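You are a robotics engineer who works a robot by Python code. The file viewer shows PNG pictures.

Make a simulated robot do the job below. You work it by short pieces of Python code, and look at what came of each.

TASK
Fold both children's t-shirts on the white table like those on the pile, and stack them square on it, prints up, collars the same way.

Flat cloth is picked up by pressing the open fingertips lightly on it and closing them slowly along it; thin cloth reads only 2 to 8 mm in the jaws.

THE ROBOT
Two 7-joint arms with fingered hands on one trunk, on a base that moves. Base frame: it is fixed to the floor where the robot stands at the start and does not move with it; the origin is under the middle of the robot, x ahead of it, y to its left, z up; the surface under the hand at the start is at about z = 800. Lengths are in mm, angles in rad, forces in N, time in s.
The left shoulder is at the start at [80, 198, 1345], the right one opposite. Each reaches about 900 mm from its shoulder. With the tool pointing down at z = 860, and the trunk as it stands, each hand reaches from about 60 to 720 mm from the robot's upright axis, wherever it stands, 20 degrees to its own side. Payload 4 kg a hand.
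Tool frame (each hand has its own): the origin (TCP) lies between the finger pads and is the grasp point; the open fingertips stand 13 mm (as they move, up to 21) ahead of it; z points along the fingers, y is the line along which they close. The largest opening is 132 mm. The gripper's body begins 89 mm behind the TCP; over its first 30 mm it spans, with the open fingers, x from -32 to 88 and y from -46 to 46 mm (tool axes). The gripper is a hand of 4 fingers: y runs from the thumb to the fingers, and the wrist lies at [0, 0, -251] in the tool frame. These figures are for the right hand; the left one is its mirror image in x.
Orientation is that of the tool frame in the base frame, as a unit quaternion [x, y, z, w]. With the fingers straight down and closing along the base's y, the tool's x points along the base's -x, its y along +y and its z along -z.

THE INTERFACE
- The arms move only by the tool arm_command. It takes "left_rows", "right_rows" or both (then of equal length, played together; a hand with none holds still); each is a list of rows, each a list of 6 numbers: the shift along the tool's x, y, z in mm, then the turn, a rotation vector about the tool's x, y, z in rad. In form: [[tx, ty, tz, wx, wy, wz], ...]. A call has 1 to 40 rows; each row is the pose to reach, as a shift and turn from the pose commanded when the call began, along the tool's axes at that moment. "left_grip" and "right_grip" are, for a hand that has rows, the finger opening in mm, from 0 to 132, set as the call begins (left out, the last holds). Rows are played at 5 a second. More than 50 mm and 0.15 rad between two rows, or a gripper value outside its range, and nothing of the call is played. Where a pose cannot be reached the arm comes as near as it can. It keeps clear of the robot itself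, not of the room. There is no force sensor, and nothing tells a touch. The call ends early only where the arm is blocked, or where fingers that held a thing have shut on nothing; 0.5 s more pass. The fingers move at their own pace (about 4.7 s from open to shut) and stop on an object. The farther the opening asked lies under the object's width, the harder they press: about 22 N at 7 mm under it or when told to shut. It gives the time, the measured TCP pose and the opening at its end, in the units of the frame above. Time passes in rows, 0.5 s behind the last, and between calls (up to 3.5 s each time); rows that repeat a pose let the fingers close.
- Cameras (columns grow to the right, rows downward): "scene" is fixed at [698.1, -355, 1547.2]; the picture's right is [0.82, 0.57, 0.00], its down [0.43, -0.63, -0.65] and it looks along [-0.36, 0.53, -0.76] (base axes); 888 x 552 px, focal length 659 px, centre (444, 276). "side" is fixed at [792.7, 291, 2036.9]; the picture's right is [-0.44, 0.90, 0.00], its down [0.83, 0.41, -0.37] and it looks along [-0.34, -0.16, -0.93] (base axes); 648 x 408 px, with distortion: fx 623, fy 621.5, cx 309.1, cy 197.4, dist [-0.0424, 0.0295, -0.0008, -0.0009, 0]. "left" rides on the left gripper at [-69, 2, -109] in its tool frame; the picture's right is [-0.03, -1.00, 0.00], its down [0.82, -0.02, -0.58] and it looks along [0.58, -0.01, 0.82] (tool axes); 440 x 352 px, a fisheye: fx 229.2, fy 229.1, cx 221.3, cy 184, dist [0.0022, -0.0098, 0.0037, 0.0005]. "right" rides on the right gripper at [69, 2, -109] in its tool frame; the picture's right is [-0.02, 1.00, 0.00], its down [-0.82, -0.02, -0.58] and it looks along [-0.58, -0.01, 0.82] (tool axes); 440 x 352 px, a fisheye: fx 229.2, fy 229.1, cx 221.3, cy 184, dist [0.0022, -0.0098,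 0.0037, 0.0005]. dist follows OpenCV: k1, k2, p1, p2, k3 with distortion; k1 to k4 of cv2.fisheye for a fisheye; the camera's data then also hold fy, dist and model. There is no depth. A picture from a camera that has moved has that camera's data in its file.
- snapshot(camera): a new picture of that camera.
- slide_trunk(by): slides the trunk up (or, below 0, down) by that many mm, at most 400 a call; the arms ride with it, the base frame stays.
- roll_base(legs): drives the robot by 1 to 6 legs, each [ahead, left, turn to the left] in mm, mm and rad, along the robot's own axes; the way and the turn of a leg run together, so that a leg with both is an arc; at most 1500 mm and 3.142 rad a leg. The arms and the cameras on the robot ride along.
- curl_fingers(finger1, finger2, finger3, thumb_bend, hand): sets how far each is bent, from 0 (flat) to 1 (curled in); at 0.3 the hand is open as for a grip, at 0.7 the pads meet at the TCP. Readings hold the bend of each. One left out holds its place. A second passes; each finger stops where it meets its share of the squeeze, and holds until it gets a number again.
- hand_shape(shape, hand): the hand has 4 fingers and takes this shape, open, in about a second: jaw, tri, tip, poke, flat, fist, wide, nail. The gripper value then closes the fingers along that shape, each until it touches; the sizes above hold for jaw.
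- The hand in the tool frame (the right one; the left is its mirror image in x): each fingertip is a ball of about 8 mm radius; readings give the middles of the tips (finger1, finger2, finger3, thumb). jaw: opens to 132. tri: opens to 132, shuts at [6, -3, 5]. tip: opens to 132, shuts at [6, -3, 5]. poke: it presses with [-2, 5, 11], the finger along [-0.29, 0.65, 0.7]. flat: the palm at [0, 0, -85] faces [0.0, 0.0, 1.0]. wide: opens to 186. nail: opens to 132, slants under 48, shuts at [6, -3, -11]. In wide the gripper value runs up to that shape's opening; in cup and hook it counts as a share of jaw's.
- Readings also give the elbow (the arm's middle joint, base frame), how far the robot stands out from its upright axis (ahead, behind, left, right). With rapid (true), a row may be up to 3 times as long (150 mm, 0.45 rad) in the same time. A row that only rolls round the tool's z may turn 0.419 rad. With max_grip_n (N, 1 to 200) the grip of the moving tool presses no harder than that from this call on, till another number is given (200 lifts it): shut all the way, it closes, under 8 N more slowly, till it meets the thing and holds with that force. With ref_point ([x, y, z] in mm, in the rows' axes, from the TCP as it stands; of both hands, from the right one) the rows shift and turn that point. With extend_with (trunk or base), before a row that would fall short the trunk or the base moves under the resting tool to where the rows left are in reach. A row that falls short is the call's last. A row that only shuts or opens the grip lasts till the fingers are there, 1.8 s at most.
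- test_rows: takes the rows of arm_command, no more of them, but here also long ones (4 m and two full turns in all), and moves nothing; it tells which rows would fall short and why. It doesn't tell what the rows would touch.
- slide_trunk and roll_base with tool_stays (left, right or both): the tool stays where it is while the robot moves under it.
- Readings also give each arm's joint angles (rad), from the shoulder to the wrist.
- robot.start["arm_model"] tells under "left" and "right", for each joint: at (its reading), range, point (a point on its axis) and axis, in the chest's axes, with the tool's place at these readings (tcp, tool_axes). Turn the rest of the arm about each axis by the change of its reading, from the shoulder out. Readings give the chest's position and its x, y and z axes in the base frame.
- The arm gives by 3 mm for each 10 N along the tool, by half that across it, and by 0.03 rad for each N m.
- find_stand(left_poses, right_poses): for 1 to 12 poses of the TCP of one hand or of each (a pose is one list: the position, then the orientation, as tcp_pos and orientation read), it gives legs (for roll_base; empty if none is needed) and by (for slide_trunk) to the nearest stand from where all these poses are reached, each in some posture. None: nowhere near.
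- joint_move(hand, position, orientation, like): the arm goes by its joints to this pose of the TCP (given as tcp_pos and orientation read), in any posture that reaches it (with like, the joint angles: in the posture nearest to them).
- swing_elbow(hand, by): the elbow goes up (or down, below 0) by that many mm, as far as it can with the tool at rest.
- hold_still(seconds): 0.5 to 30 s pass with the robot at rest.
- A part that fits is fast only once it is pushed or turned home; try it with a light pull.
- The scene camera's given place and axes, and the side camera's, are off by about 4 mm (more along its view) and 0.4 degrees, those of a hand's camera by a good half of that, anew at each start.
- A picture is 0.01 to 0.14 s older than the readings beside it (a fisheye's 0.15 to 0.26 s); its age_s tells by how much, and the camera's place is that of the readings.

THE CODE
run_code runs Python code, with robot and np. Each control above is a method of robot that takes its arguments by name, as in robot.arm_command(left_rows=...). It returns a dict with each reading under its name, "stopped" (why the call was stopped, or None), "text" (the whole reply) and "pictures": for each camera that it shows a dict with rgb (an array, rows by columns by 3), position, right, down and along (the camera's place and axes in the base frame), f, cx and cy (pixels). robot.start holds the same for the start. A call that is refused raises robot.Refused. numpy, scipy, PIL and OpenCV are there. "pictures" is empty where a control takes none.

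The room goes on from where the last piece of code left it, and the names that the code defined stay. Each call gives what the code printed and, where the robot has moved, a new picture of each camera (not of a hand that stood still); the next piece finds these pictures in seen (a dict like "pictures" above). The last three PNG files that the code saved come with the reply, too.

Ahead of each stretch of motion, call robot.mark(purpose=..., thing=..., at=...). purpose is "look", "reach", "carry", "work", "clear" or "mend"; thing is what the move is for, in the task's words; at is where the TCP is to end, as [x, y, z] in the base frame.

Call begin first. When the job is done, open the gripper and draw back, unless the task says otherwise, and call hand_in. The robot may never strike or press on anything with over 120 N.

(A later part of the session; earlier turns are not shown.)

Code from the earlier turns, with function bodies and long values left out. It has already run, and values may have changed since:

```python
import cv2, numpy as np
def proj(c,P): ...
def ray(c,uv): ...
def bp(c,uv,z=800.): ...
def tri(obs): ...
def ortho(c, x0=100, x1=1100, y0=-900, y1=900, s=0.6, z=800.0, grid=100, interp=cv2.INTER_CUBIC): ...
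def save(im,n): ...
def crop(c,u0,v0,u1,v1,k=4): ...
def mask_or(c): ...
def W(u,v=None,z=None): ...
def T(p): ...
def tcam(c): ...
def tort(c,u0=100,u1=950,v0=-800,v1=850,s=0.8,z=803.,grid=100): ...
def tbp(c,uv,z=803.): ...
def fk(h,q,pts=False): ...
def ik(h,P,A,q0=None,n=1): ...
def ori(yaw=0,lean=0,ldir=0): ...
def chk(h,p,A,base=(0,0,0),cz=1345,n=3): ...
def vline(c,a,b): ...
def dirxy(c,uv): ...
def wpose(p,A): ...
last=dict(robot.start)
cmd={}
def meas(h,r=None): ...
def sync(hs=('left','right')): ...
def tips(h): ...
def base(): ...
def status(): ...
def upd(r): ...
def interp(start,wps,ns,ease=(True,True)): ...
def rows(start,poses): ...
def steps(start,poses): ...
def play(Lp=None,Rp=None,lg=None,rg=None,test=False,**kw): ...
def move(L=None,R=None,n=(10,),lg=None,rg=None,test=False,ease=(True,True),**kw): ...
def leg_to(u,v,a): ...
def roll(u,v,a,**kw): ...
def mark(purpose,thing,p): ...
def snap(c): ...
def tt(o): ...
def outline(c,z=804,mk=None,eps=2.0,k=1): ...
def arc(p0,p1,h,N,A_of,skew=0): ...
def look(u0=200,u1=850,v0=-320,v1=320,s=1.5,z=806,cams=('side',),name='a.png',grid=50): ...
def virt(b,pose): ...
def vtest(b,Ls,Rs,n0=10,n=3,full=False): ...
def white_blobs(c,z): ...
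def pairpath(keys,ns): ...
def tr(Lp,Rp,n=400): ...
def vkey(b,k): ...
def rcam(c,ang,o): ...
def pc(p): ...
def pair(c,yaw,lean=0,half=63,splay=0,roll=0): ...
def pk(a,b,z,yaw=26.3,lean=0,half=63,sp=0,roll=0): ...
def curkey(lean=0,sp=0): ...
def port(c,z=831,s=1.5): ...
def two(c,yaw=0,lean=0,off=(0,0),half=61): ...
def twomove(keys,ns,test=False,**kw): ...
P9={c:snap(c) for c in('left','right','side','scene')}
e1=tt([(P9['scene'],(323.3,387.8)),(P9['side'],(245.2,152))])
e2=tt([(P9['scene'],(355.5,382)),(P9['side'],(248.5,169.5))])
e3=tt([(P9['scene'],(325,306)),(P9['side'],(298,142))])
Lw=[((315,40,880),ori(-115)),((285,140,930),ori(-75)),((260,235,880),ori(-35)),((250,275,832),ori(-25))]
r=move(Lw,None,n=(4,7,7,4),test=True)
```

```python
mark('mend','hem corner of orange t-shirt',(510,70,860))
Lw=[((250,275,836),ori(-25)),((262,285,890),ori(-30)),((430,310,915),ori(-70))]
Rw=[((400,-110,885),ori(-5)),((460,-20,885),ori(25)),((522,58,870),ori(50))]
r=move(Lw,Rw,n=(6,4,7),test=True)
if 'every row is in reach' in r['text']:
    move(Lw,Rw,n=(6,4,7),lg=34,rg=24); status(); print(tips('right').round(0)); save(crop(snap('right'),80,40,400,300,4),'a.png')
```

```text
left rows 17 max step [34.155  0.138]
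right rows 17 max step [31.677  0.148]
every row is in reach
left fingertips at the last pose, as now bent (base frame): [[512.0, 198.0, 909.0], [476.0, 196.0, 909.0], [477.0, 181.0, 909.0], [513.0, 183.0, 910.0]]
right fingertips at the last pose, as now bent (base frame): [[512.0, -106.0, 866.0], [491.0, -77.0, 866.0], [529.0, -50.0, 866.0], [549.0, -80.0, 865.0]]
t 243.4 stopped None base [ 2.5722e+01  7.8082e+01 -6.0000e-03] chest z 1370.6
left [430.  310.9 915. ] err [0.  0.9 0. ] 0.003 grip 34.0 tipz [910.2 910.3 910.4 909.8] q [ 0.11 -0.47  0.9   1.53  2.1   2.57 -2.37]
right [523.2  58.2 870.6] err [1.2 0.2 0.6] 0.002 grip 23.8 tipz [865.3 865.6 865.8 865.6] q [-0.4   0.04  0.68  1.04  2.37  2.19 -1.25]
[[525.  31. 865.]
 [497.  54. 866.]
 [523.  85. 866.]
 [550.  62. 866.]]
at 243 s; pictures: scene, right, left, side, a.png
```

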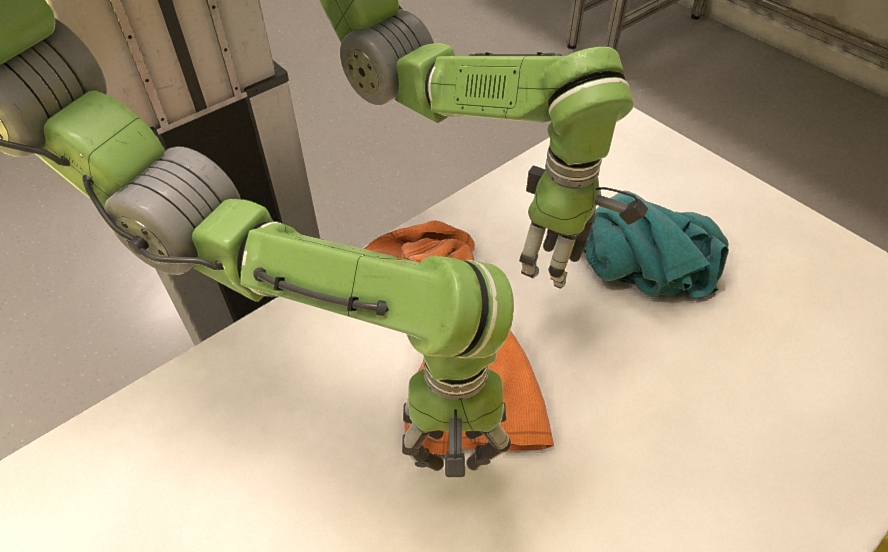

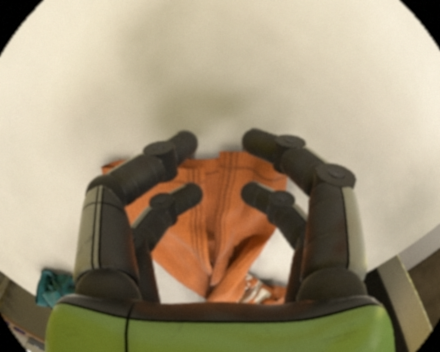

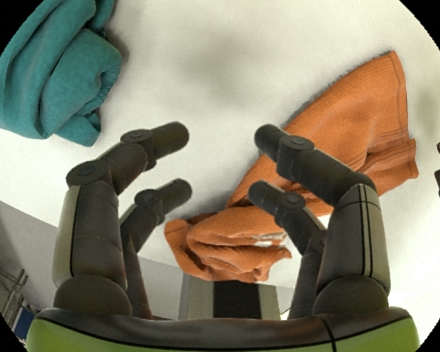

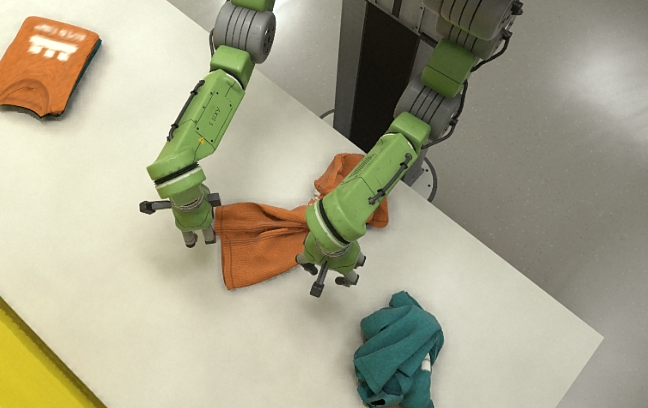

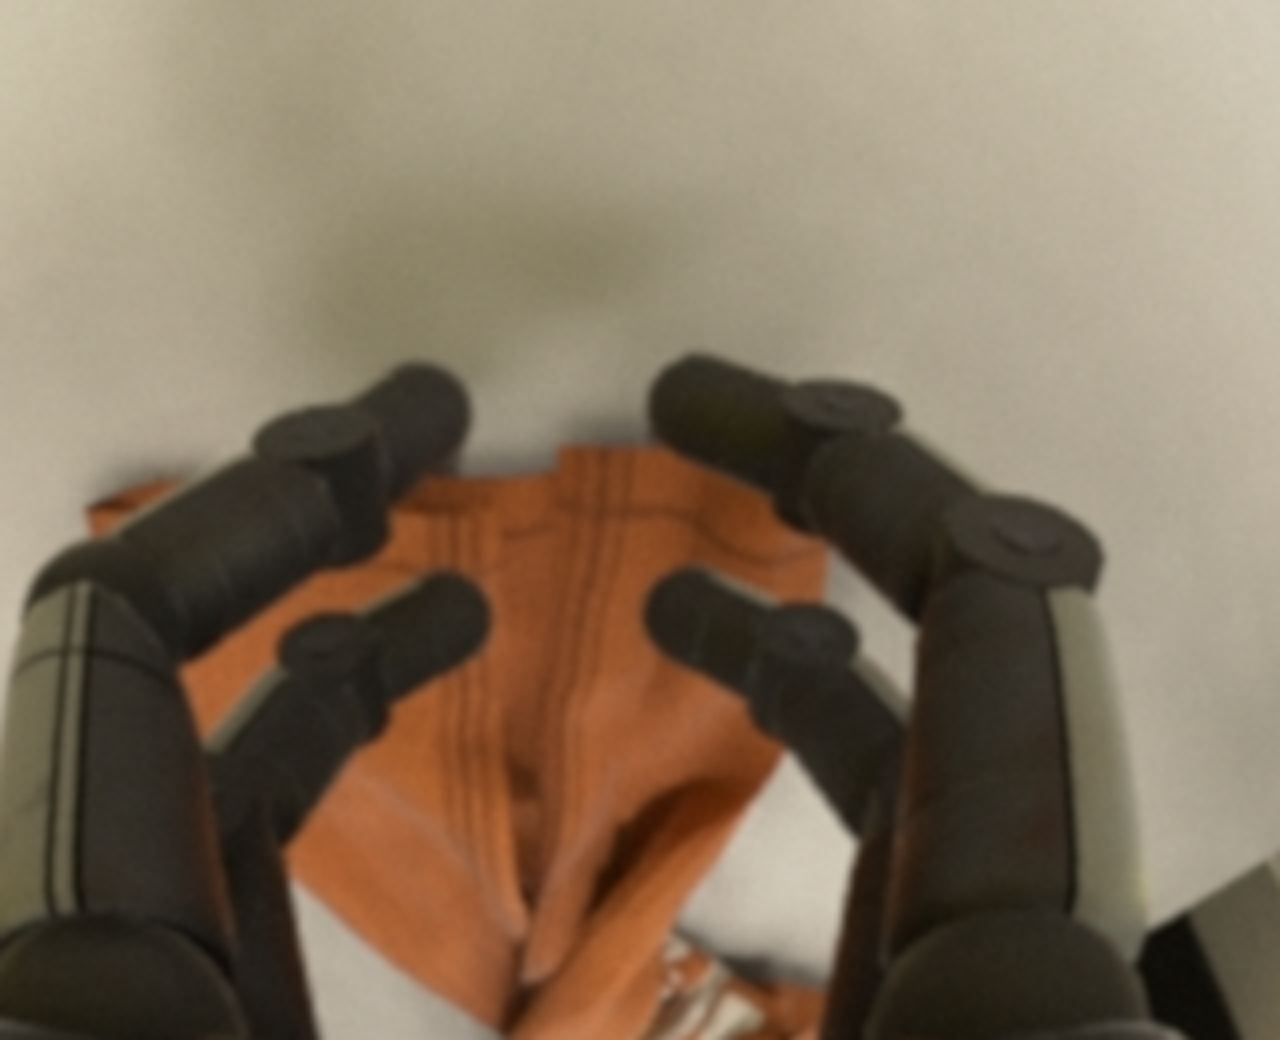

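```python
Pq={c:snap(c) for c in('left','right','side','scene')}
print(tt([(Pq['right'],(219.3,151.8)),(Pq['left'],(415,139))]))
save(np.hstack([tort(Pq[c],440,560,10,130,4,810,20) for c in('right','left','side')]),'a.png'); save(crop(Pq['left'],350,100,440,200,9),'b.png')
```

```text
(array([512.1,  70.9, 810.4]), [array([-0.5, -0.3]), array([-0.1,  0.4])])
at 243 s; pictures: a.png, b.png
```

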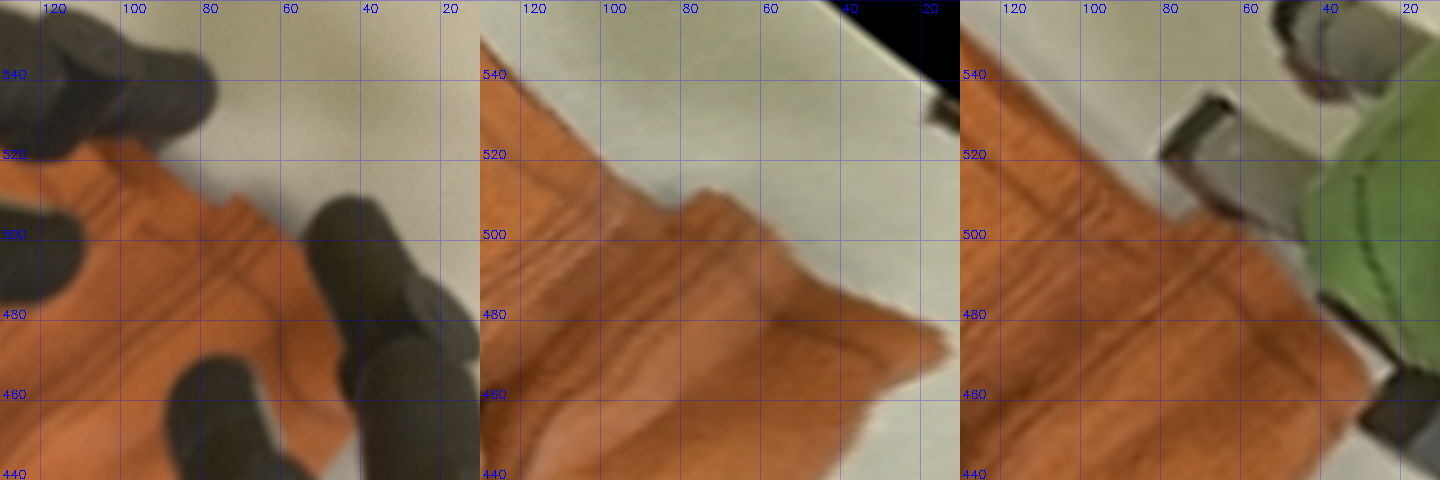

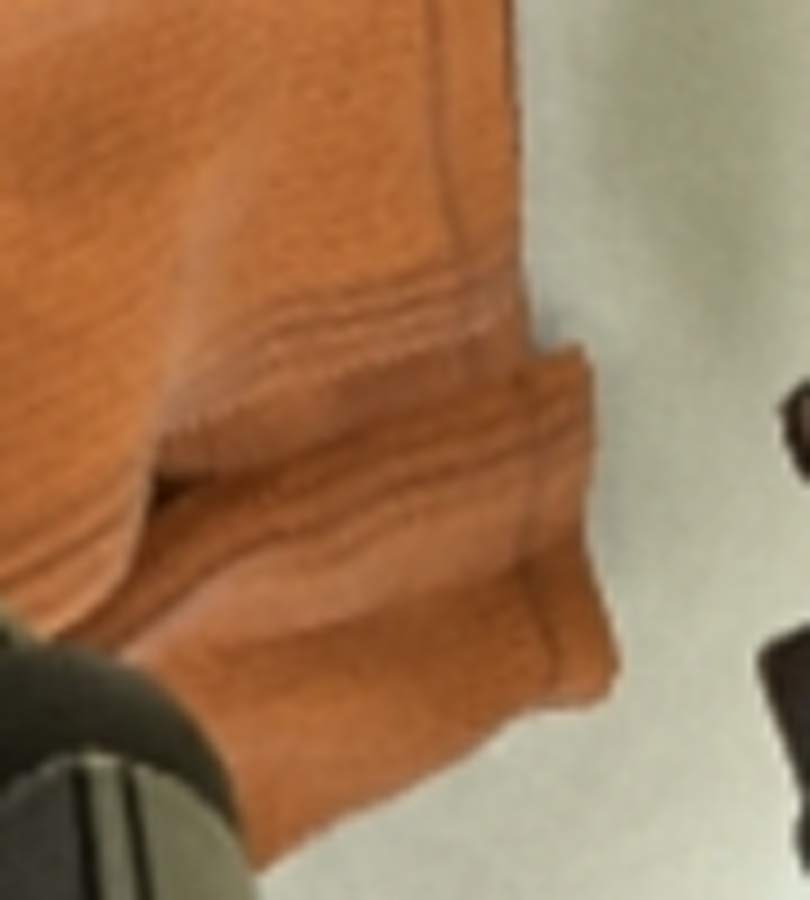

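```python
p=np.array([508.5,47.5,813.0])
move(None,[((p[0],p[1],830),ori(50)),(p,None)],n=(3,3)); status(); print(tips('right').round(0))
move(None,[(p+[0,0,0.5],None)],n=(6,),rg=0); status()
move(None,[(p+[3,-3,45],None)],n=(5,)); status()
save(np.hstack([crop(snap('right'),130,110,320,290,4),crop(snap('left'),320,80,440,200,6)]),'a.png')
```

```text
t 244.9 stopped None base [ 2.5722e+01  7.8082e+01 -6.0000e-03] chest z 1370.7
left [429.7 310.8 915.2] err [-0.3  0.8  0.2] 0.003 grip 34.0 tipz [910.4 910.5 910.6 910. ] q [ 0.11 -0.47  0.9   1.53  2.1   2.57 -2.37]
right [510.1  48.4 815.1] err [1.6 0.9 2.1] 0.002 grip 24.1 tipz [809.8 810.1 810.3 810.1] q [-0.39  0.03  0.56  1.04  2.48  2.   -1.14]
[[512.  21. 810.]
 [484.  44. 810.]
 [509.  75. 810.]
 [536.  53. 810.]]
t 247.0 stopped None base [ 2.5722e+01  7.8082e+01 -6.0000e-03] chest z 1370.6
left [429.7 310.8 915.2] err [-0.3  0.8  0.2] 0.003 grip 34.0 tipz [910.4 910.5 910.6 910. ] q [ 0.11 -0.47  0.9   1.53  2.1   2.57 -2.37]
right [510.2  48.4 815.6] err [1.7 0.9 2.1] 0.005 grip 0.0 tipz [809.4 809.7 809.3 809. ] q [-0.39  0.03  0.56  1.04  2.48  2.   -1.15]
t 248.4 stopped None base [ 2.5722e+01  7.8082e+01 -6.0000e-03] chest z 1370.6
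left [429.8 310.8 915.1] err [-0.2  0.8  0.1] 0.003 grip 34.0 tipz [910.3 910.4 910.5 909.9] q [ 0.11 -0.47  0.9   1.53  2.1   2.57 -2.37]
right [512.4  44.4 858.7] err [ 0.9 -0.1  0.7] 0.002 grip 0.0 tipz [852.6 852.8 852.2 852.2] q [-0.38 -0.02  0.68  1.08  2.39  2.17 -1.25]
at 249 s; pictures: scene, right, side, a.png
```

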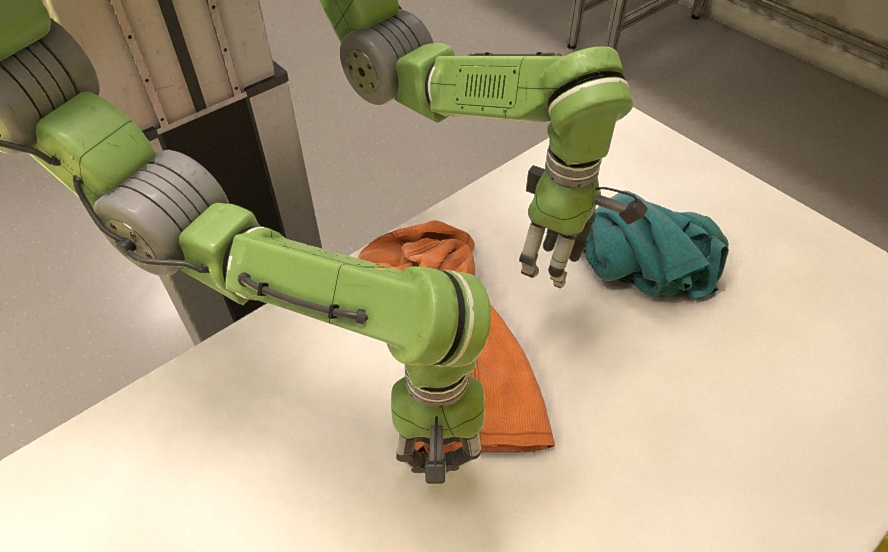

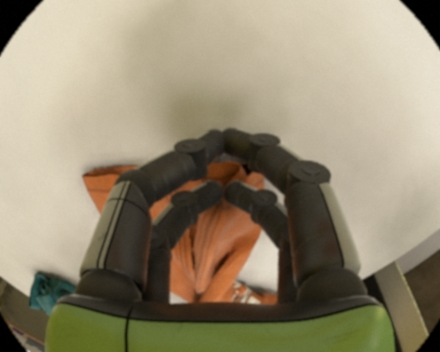

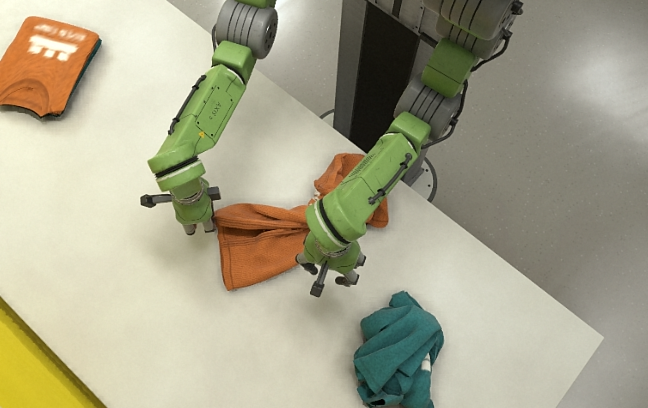

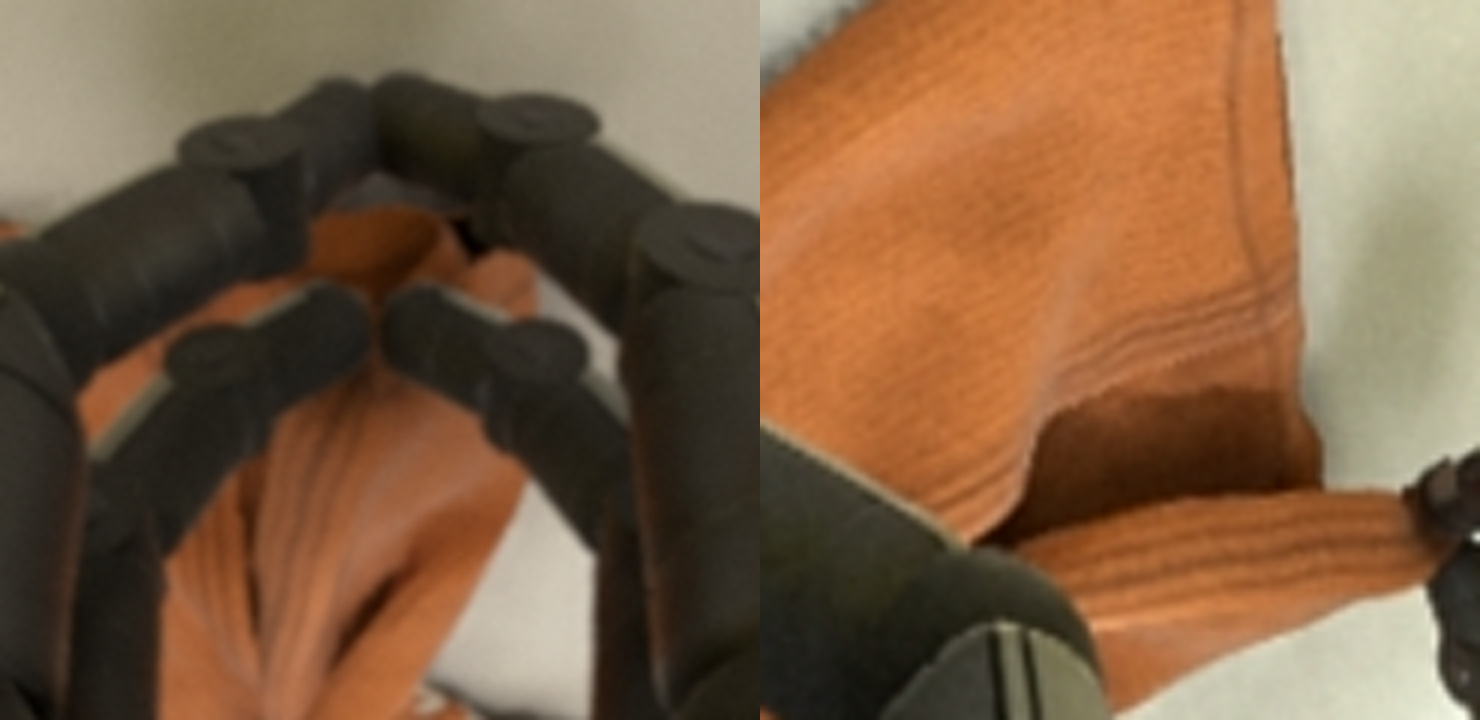

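```python
Rw=[((515,10,960),ori(70,10,0)),((520,-10,1120),ori(85,35,0)),((530,-10,1290),ori(90,58,0))]
r=move(None,Rw,n=(5,6,8),test=True)
if 'every row is in reach' in r['text']:
    mark('mend','spread orange t-shirt by its hem',(530,-10,1290)); move(None,Rw,n=(5,6,8)); status()
```

```text
right rows 19 max step [28.401  0.095]
every row is in reach
right fingertips at the last pose, as now bent (base frame): [[522.0, -156.0, 1303.0], [503.0, -154.0, 1272.0], [508.0, -140.0, 1272.0], [524.0, -148.0, 1303.0]]
t 255.3 stopped None base [ 2.5722e+01  7.8082e+01 -6.0000e-03] chest z 1370.6
left [429.8 310.7 915.1] err [-0.2  0.7  0.1] 0.003 grip 34.0 tipz [910.3 910.4 910.5 909.9] q [ 0.11 -0.46  0.9   1.53  2.1   2.57 -2.37]
right [ 530.5  -10.3 1290.5] err [ 0.5 -0.3  0.5] 0.005 grip 0.0 tipz [1302.4 1272.1 1271.6 1302.6] q [-0.47 -0.48  1.47  1.75  1.98  2.19 -2.15]
at 255 s; pictures: scene, right, side
```

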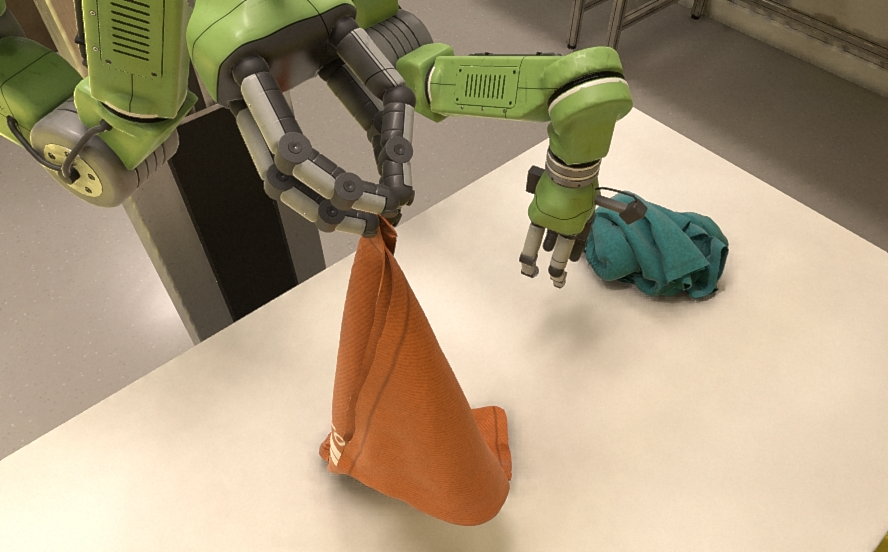

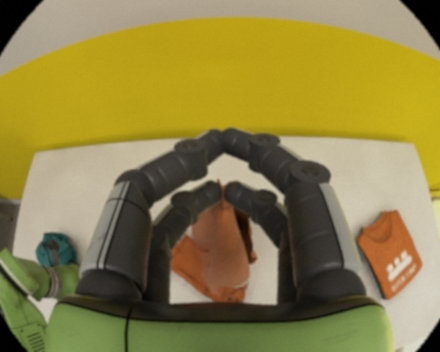

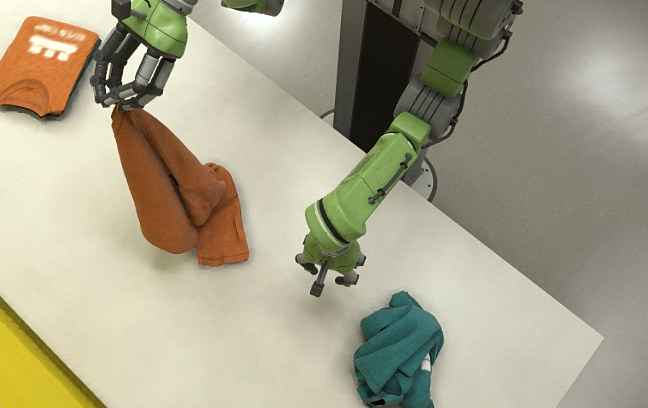

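```python
Pq={c:snap(c) for c in('left','right','side','scene')}
save(crop(Pq['scene'],300,200,530,540,3),'a.png'); save(crop(Pq['right'],160,180,280,310,7),'b.png'); save(np.hstack([crop(Pq['left'],220,100,440,330,3),crop(Pq['side'],90,90,270,320,3)]),'c.png')
```

```text
at 258 s; pictures: a.png, b.png, c.png
```

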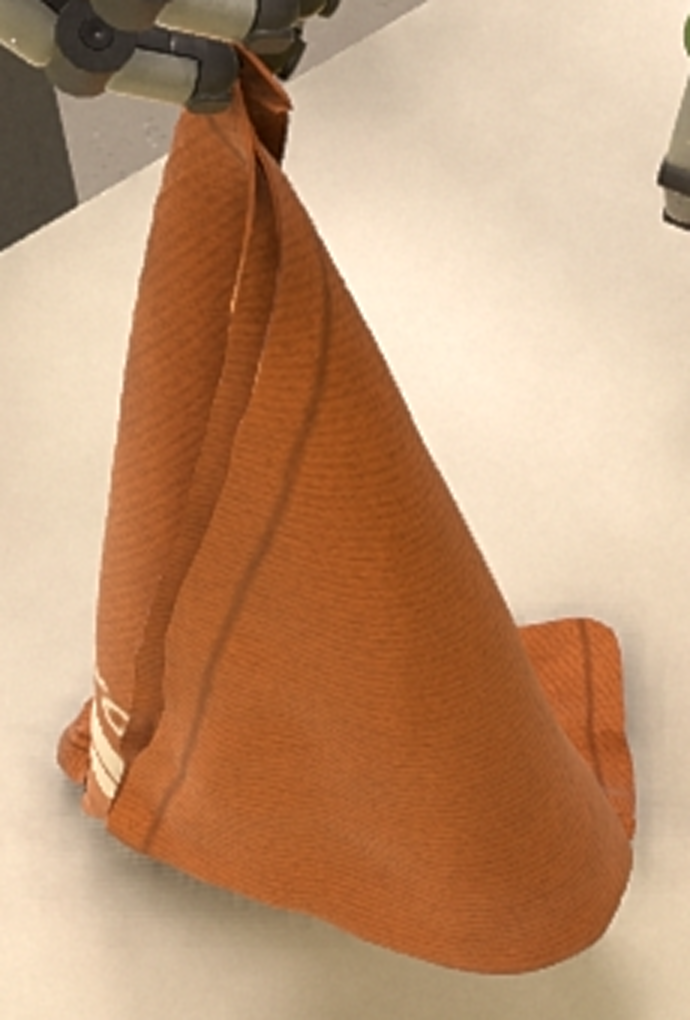

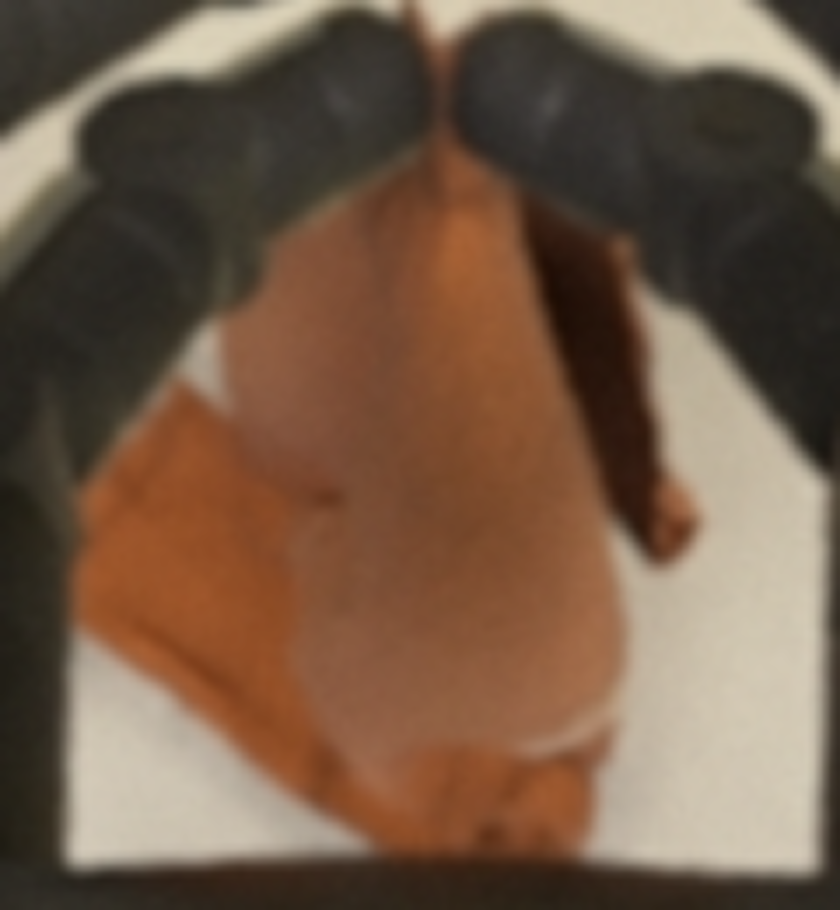

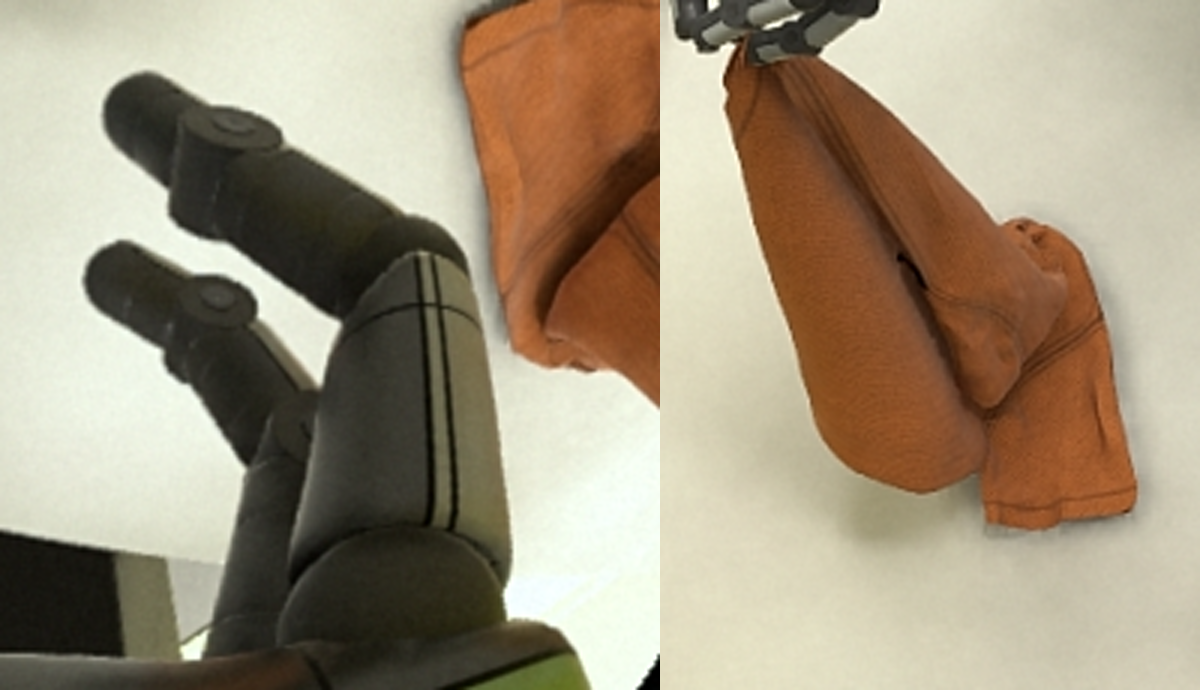

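```python
print('corner',tt([(Pq['scene'],(336,476)),(Pq['right'],(254.5,260))]))
print('hem pt',tt([(Pq['scene'],(353,444)),(Pq['right'],(255,247))]))
print('bottom',tt([(Pq['scene'],(490,518)),(Pq['side'],(176,254))]), tt([(Pq['scene'],(440,519)),(Pq['side'],(150,242))]))
print('sleeve',tbp(Pq['side'],[(248,260),(199,265),(225,165)]).round(0)); print(tips('right').round(0))
```

```text
corner (array([502.2, -70.1, 942.7]), [array([ 1.9, -0.3]), array([0.8, 0.4])])
hem pt (array([ 521.4,  -58.5, 1023.7]), [array([-2.7,  0.5]), array([-1.3, -0.6])])
bottom (array([596.8,  45.2, 828.7]), [array([-2.3, -1.8]), array([-0.8,  1.3])]) (array([596.4,  -2.1, 874.7]), [array([15.5, 10.6]), array([ 3.9, -8.6])])
sleeve [[503. 156. 803.]
 [577.  87. 803.]
 [379. -30. 803.]]
[[ 545.  -16. 1302.]
 [ 526.  -20. 1272.]
 [ 527.   -4. 1272.]
 [ 546.   -7. 1303.]]
at 258 s; pictures: none, as the robot has not moved
```

```python
upd(robot.slide_trunk(by=52)); sync()
Rw=[((540,-10,1400),ori(45,58,0)),((540,-10,1440),ori(0,58,0))]
Lw=[((440,300,1020),ori(-105,30,-30)),((440,270,1090),ori(-135,65,-45))]
r=move(Lw,Rw,n=(8,8),test=True)
if 'every row is in reach' in r['text']:
    move(Lw,Rw,n=(8,8),lg=44); status()
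```

```text
left rows 16 max step [12.229  0.124]
right rows 16 max step [9.141 0.125]
left hand would fall short: row 10, 11, 12, 13, 14, 15, 16 (row 10: joint 5 at its end (1 is at the shoulder); short by 8.0 mm and 0.087 rad; another posture of the arm reaches the last pose; with extend_with the robot looks for a place from which the rows are in reach)
left fingertips at the last pose, as now bent (base frame): [[521.0, 149.0, 1105.0], [513.0, 162.0, 1072.0], [470.0, 137.0, 1072.0], [478.0, 124.0, 1105.0]]
right fingertips at the last pose, as now bent (base frame): [[515.0, -167.0, 1433.0], [523.0, -132.0, 1430.0], [532.0, -134.0, 1443.0], [520.0, -168.0, 1440.0]]
at 261 s; pictures: scene, right, left, side
```

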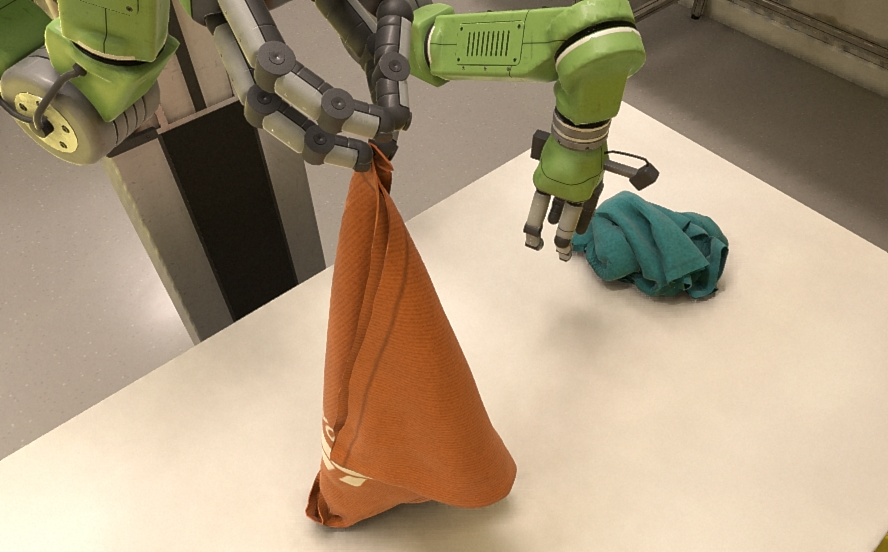

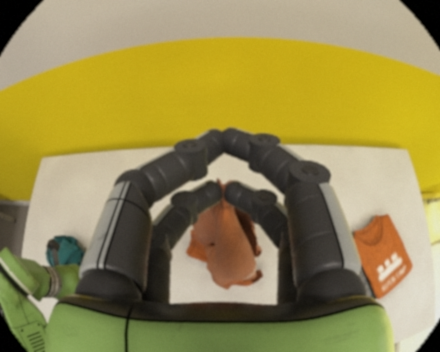

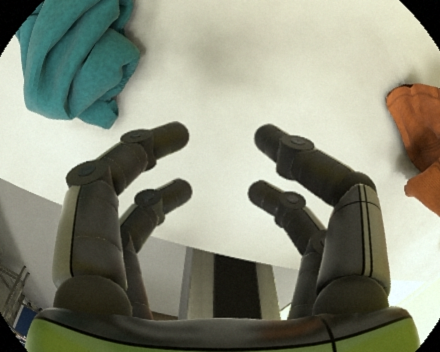

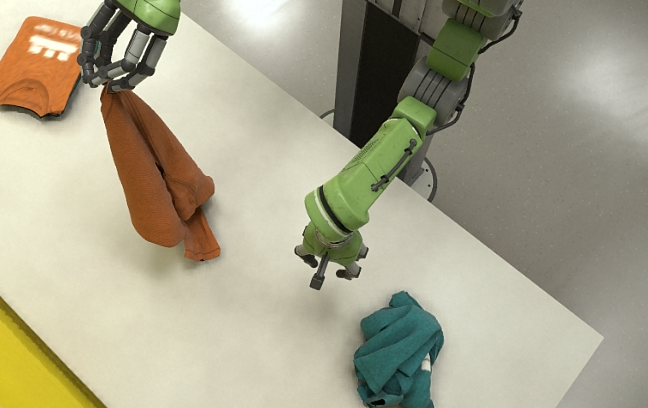

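```python
status()
for c in ('scene','side','left'):
    p=snap(c)
    save(p['rgb'],c+'.png')
```

```text
t 261.2 stopped None base [ 2.5722e+01  7.8082e+01 -6.0000e-03] chest z 1421.5
left [430.5 310.8 966.6] err [0. 0. 0.] 0.0 grip 34.0 tipz [961.8 961.9 962.  961.4] q [ 0.11 -0.46  0.9   1.53  2.1   2.58 -2.37]
right [ 530.8   -9.8 1341.9] err [0. 0. 0.] 0.0 grip 0.0 tipz [1353.8 1323.5 1323.  1354. ] q [-0.47 -0.49  1.48  1.74  1.98  2.19 -2.15]
at 265 s; pictures: scene.png, side.png, left.png
```

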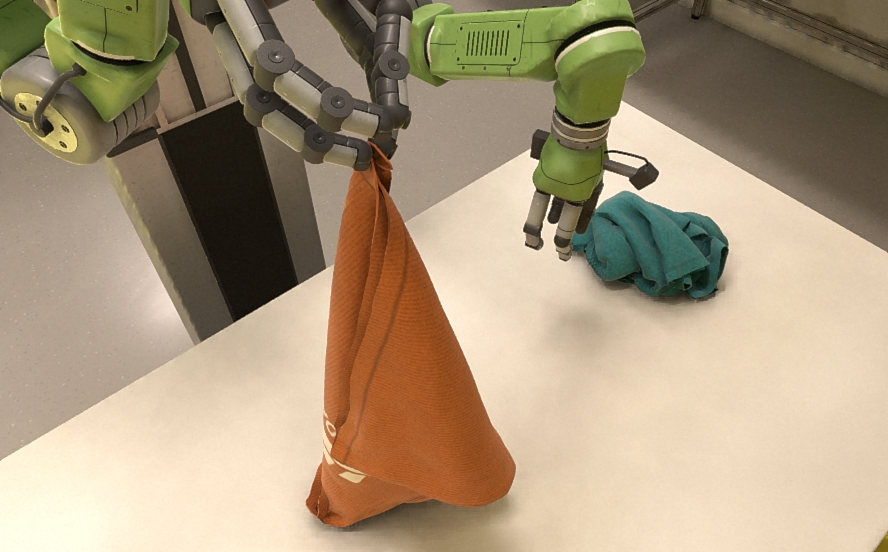

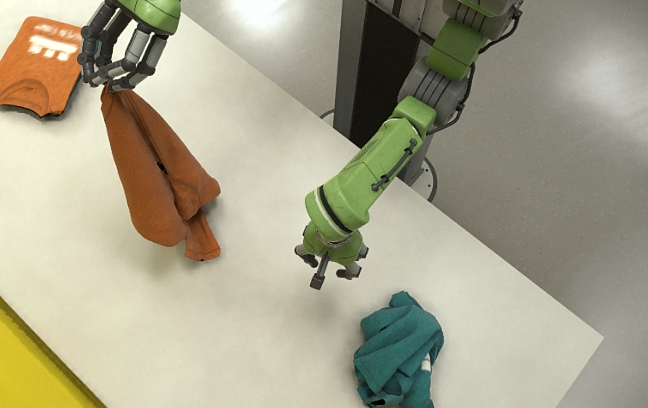

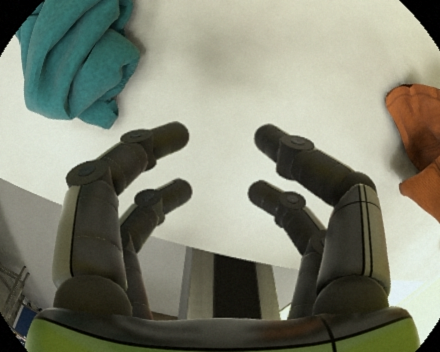

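```python
print([j['range'] for j in robot.start['arm_model']['left']['joints']] if 'joints' in robot.start['arm_model']['left'] else robot.start['arm_model']['left'])
save(crop(snap('scene'),270,120,560,545,2.5),'a.png')
save(crop(snap('side'),60,50,260,280,4),'b.png')
```

```text
{'at': [-0.0761, -1.06151, 1.65771, 1.44705, 1.91096, 2.79096, -2.72446], 'range': [[-1.8675, 1.8675], [-1.15192, 2.16421], [-0.45379, 1.65806], [0.03491, 2.56563], [-2.86234, 2.86234], [-2.86234, 2.86234], [-3.00197, 3.00197]], 'point': [[79.0, 197.5, 100.2], [79.0, 197.5, 0.2], [-67.1, 208.7, -81.8], [56.7, 199.2, -200.4], [159.8, 191.4, -188.0], [343.9, 177.3, -93.5], [344.0, 177.3, -163.5]], 'axis': [[-0.0007, 0.0, 1.0], [-0.076, -0.9971, -0.0001], [-0.076, -0.9971, -0.0001], [-0.076, -0.9971, -0.0001], [-0.8876, 0.0677, -0.4556], [-0.7928, 0.3502, 0.4988], [-0.0018, -0.0001, 1.0]], 'slides': [False, False, False, False, False, False, False], 'tcp': [344.4, 177.4, -344.8], 'tool_axes': [[-1.0, -0.0007, -0.0018], [-0.0007, 1.0, 0.0001], [0.0018, 0.0001, -1.0]]}
at 267 s; pictures: a.png, b.png
```

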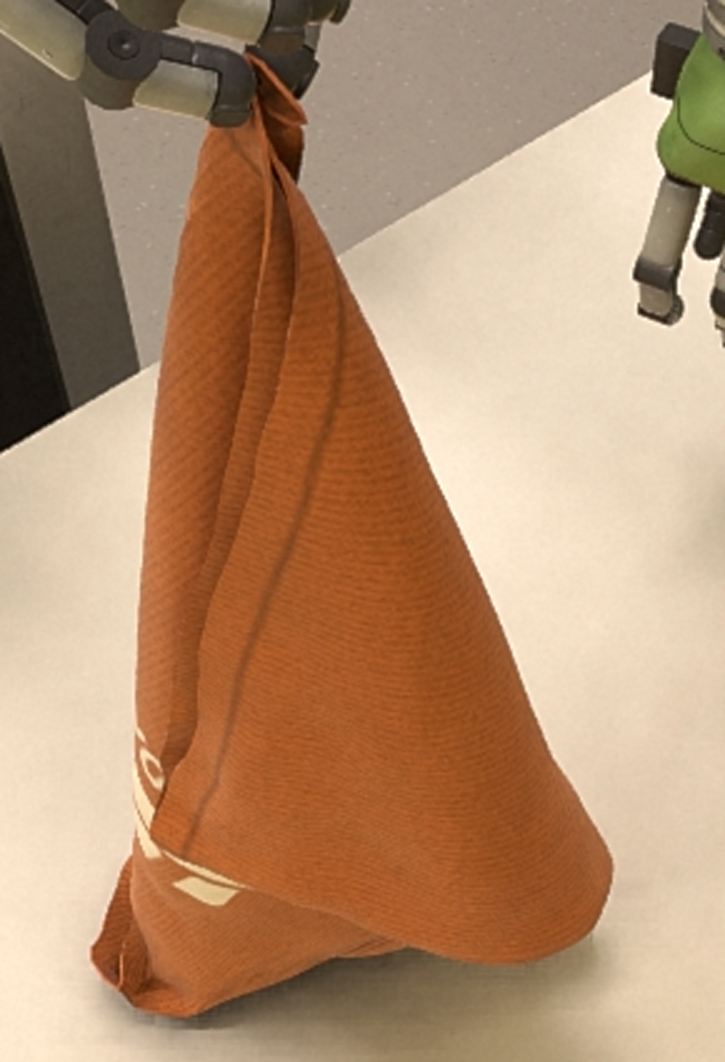

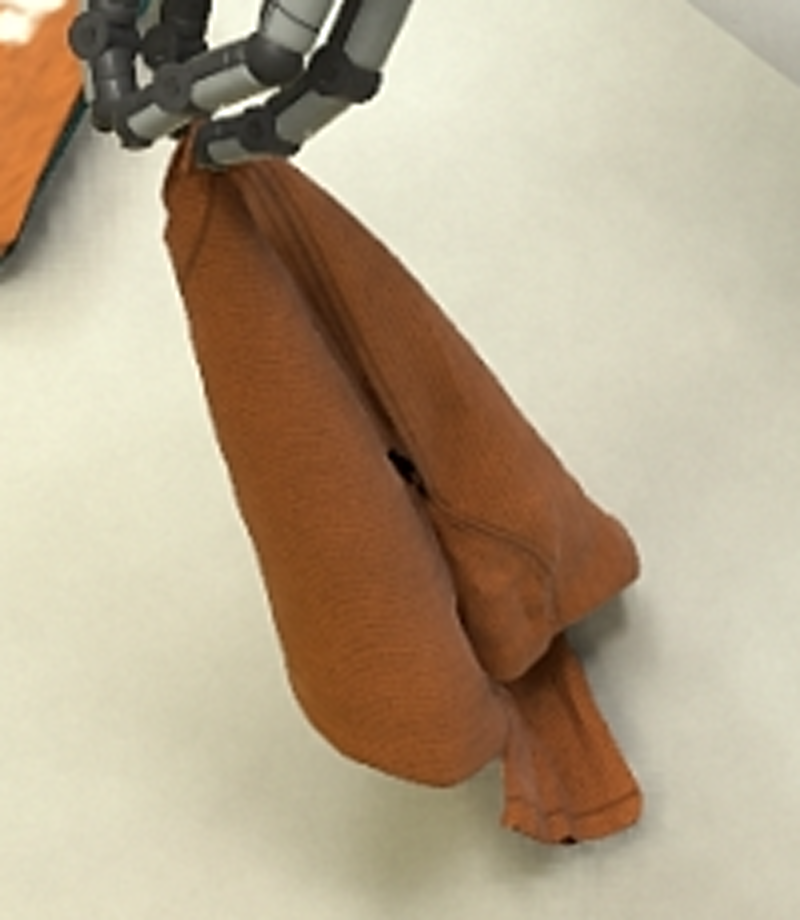

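```python
Rp=interp(cmd['right'],[((540,-10,1400),ori(45,58,0)),((540,-10,1440),ori(0,58,0))],(8,8))
for d,lean in((-70,65),(-60,65),(-45,65),(-90,65),(-70,50),(-70,80)):
    A=ori(90+d,lean,d); tgt=np.array([480,30,1100.]); 
    Lp=interp(cmd['left'],[(tgt-A[:,2]*[150,150,0]*1.1,A),(tgt,A)],(16,6))
    print(d,lean,steps(cmd['left'],Lp),tr(Lp,Rp+[Rp[-1]]*6))
# final spread
A=ori(20,65,-70)
for yawR in(-90,-180):
    Lp=interp(cmd['left'],[((430,190,1100),A),((480,30,1100),A),((480,200,1300),ori(0,50,0))],(14,5,18))
    Rp2=interp(cmd['right'],[((540,-10,1440),ori(0,58,0)),((540,-10,1440),ori(0,58,0)),((510,-70,1400),ori(yawR/2,55,0)),((480,-130,1300),ori(yawR,50,0))],(14,5,9,9))
    print(yawR,tr(Lp,Rp2))
```

```text
-70 65 (np.float64(33.07604097875569), 0.179076881244034) left hand would fall short: row 11, 12, 13, 14, 15, 16, 17, 18, 19, 20, 21, 22 (row 11: joint 5, 6 at its end (1 is at the shoulder); short by 4.0 mm and 0.035 rad
-60 65 (np.float64(33.1910592521146), 0.19403667780113687) left hand would fall short: row 11, 12, 13, 14, 15, 16, 17, 18, 19, 20, 21, 22 (row 11: joint 5, 6 at its end (1 is at the shoulder); short by 12.0 mm and 0.14 rad
-45 65 (np.float64(33.51178032438698), 0.2184053198233249) left hand would fall short: row 10, 11, 12, 13, 14, 15, 16, 17, 18, 19, 20, 21, 22 (row 10: joint 5 at its end (1 is at the shoulder); short by 13.0 mm and 0.157 rad
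-90 65 (np.float64(33.001701375329816), 0.1523048670539291) left hand would fall short: row 13, 14, 15, 16, 17, 18, 19, 20, 21, 22 (row 13: joint 5, 6 at its end (1 is at the shoulder); short by 11.0 mm and 0.07 rad
-70 50 (np.float64(27.589240934838365), 0.1666180992887645) left hand would fall short: row 14, 15, 16, 17, 18, 19, 20, 21, 22 (row 14: joint 5 at its end (1 is at the shoulder); short by 12.0 mm and 0.052 rad
-70 80 (np.float64(36.15673119186964), 0.19417438158996178) left hand would fall short: row 10, 11, 12, 13, 14, 15, 16, 17, 18, 19, 20, 21, 22 (row 10: joint 5, 6 at its end (1 is at the shoulder); short by 5.0 mm and 0.052 rad
-90 left hand would fall short: row 10, 11, 12, 13, 14, 15, 16, 17, 18, 19, 20, 21, 22, 23, 24, 25, 26, 27, 28 (row 10: joint 5, 6 at its end (1 is at the shoulder); short by 7.0 mm and 0.07 rad
-180 left hand would fall short: row 10, 11, 12, 13, 14, 15, 16, 17, 18, 19, 20, 21, 22, 23, 24, 25, 26, 27, 28 (row 10: joint 5, 6 at its end (1 is at the shoulder); short by 7.0 mm and 0.07 rad | right hand would fall short: row 29, 30, 31, 32, 33, 34, 35, 36, 37 (row 29: joint 3, 7 at its end (1 is at the shoulder); short by 4.0 mm and 2.409 rad
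at 269 s; pictures: scene, side
```

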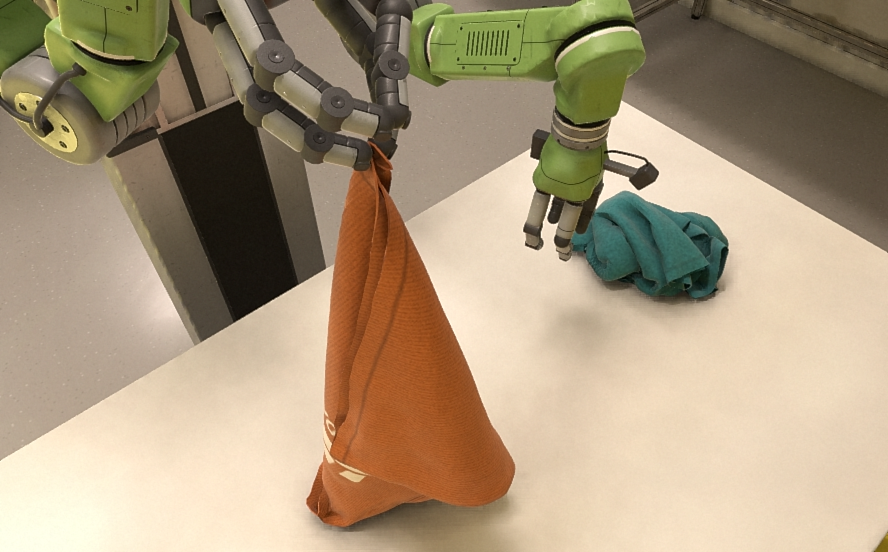

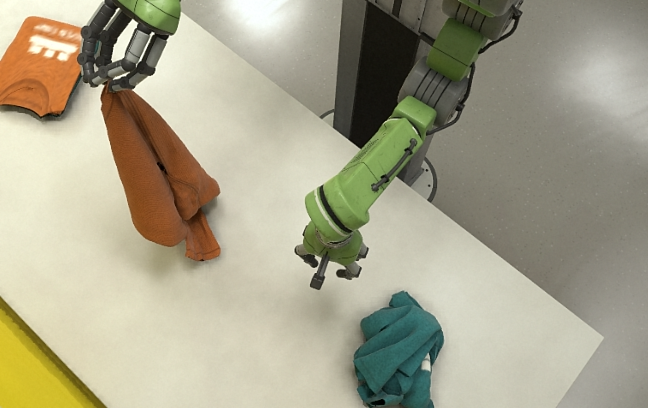

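```python
print(last.keys())
def qnow(h):
    for k in last:
        if 'joint' in k and h in k: return np.array(last[k])
print(qnow('left'))
```

```text
dict_keys(['stopped', 'text', 'time_s', 'left_tcp_pos', 'left_orientation', 'left_gripper_width', 'left_shape', 'left_bend', 'left_fingertips', 'left_joint angles', 'left_elbow', 'right_tcp_pos', 'right_orientation', 'right_gripper_width', 'right_shape', 'right_bend', 'right_fingertips', 'right_joint angles', 'right_elbow', 'trunk travel left (down, up)', 'robot x, y, heading', 'stands out', 'chest position', 'chest axes', 'pictures', 'arm_model', "left joints allow a turn about the tool's z of", "right joints allow a turn about the tool's z of", 'right hand out of reach, approached as far as the arm can'])
[ 0.108 -0.463  0.899  1.531  2.098  2.578 -2.37 ]
at 269 s; pictures: none, as the robot has not moved
```

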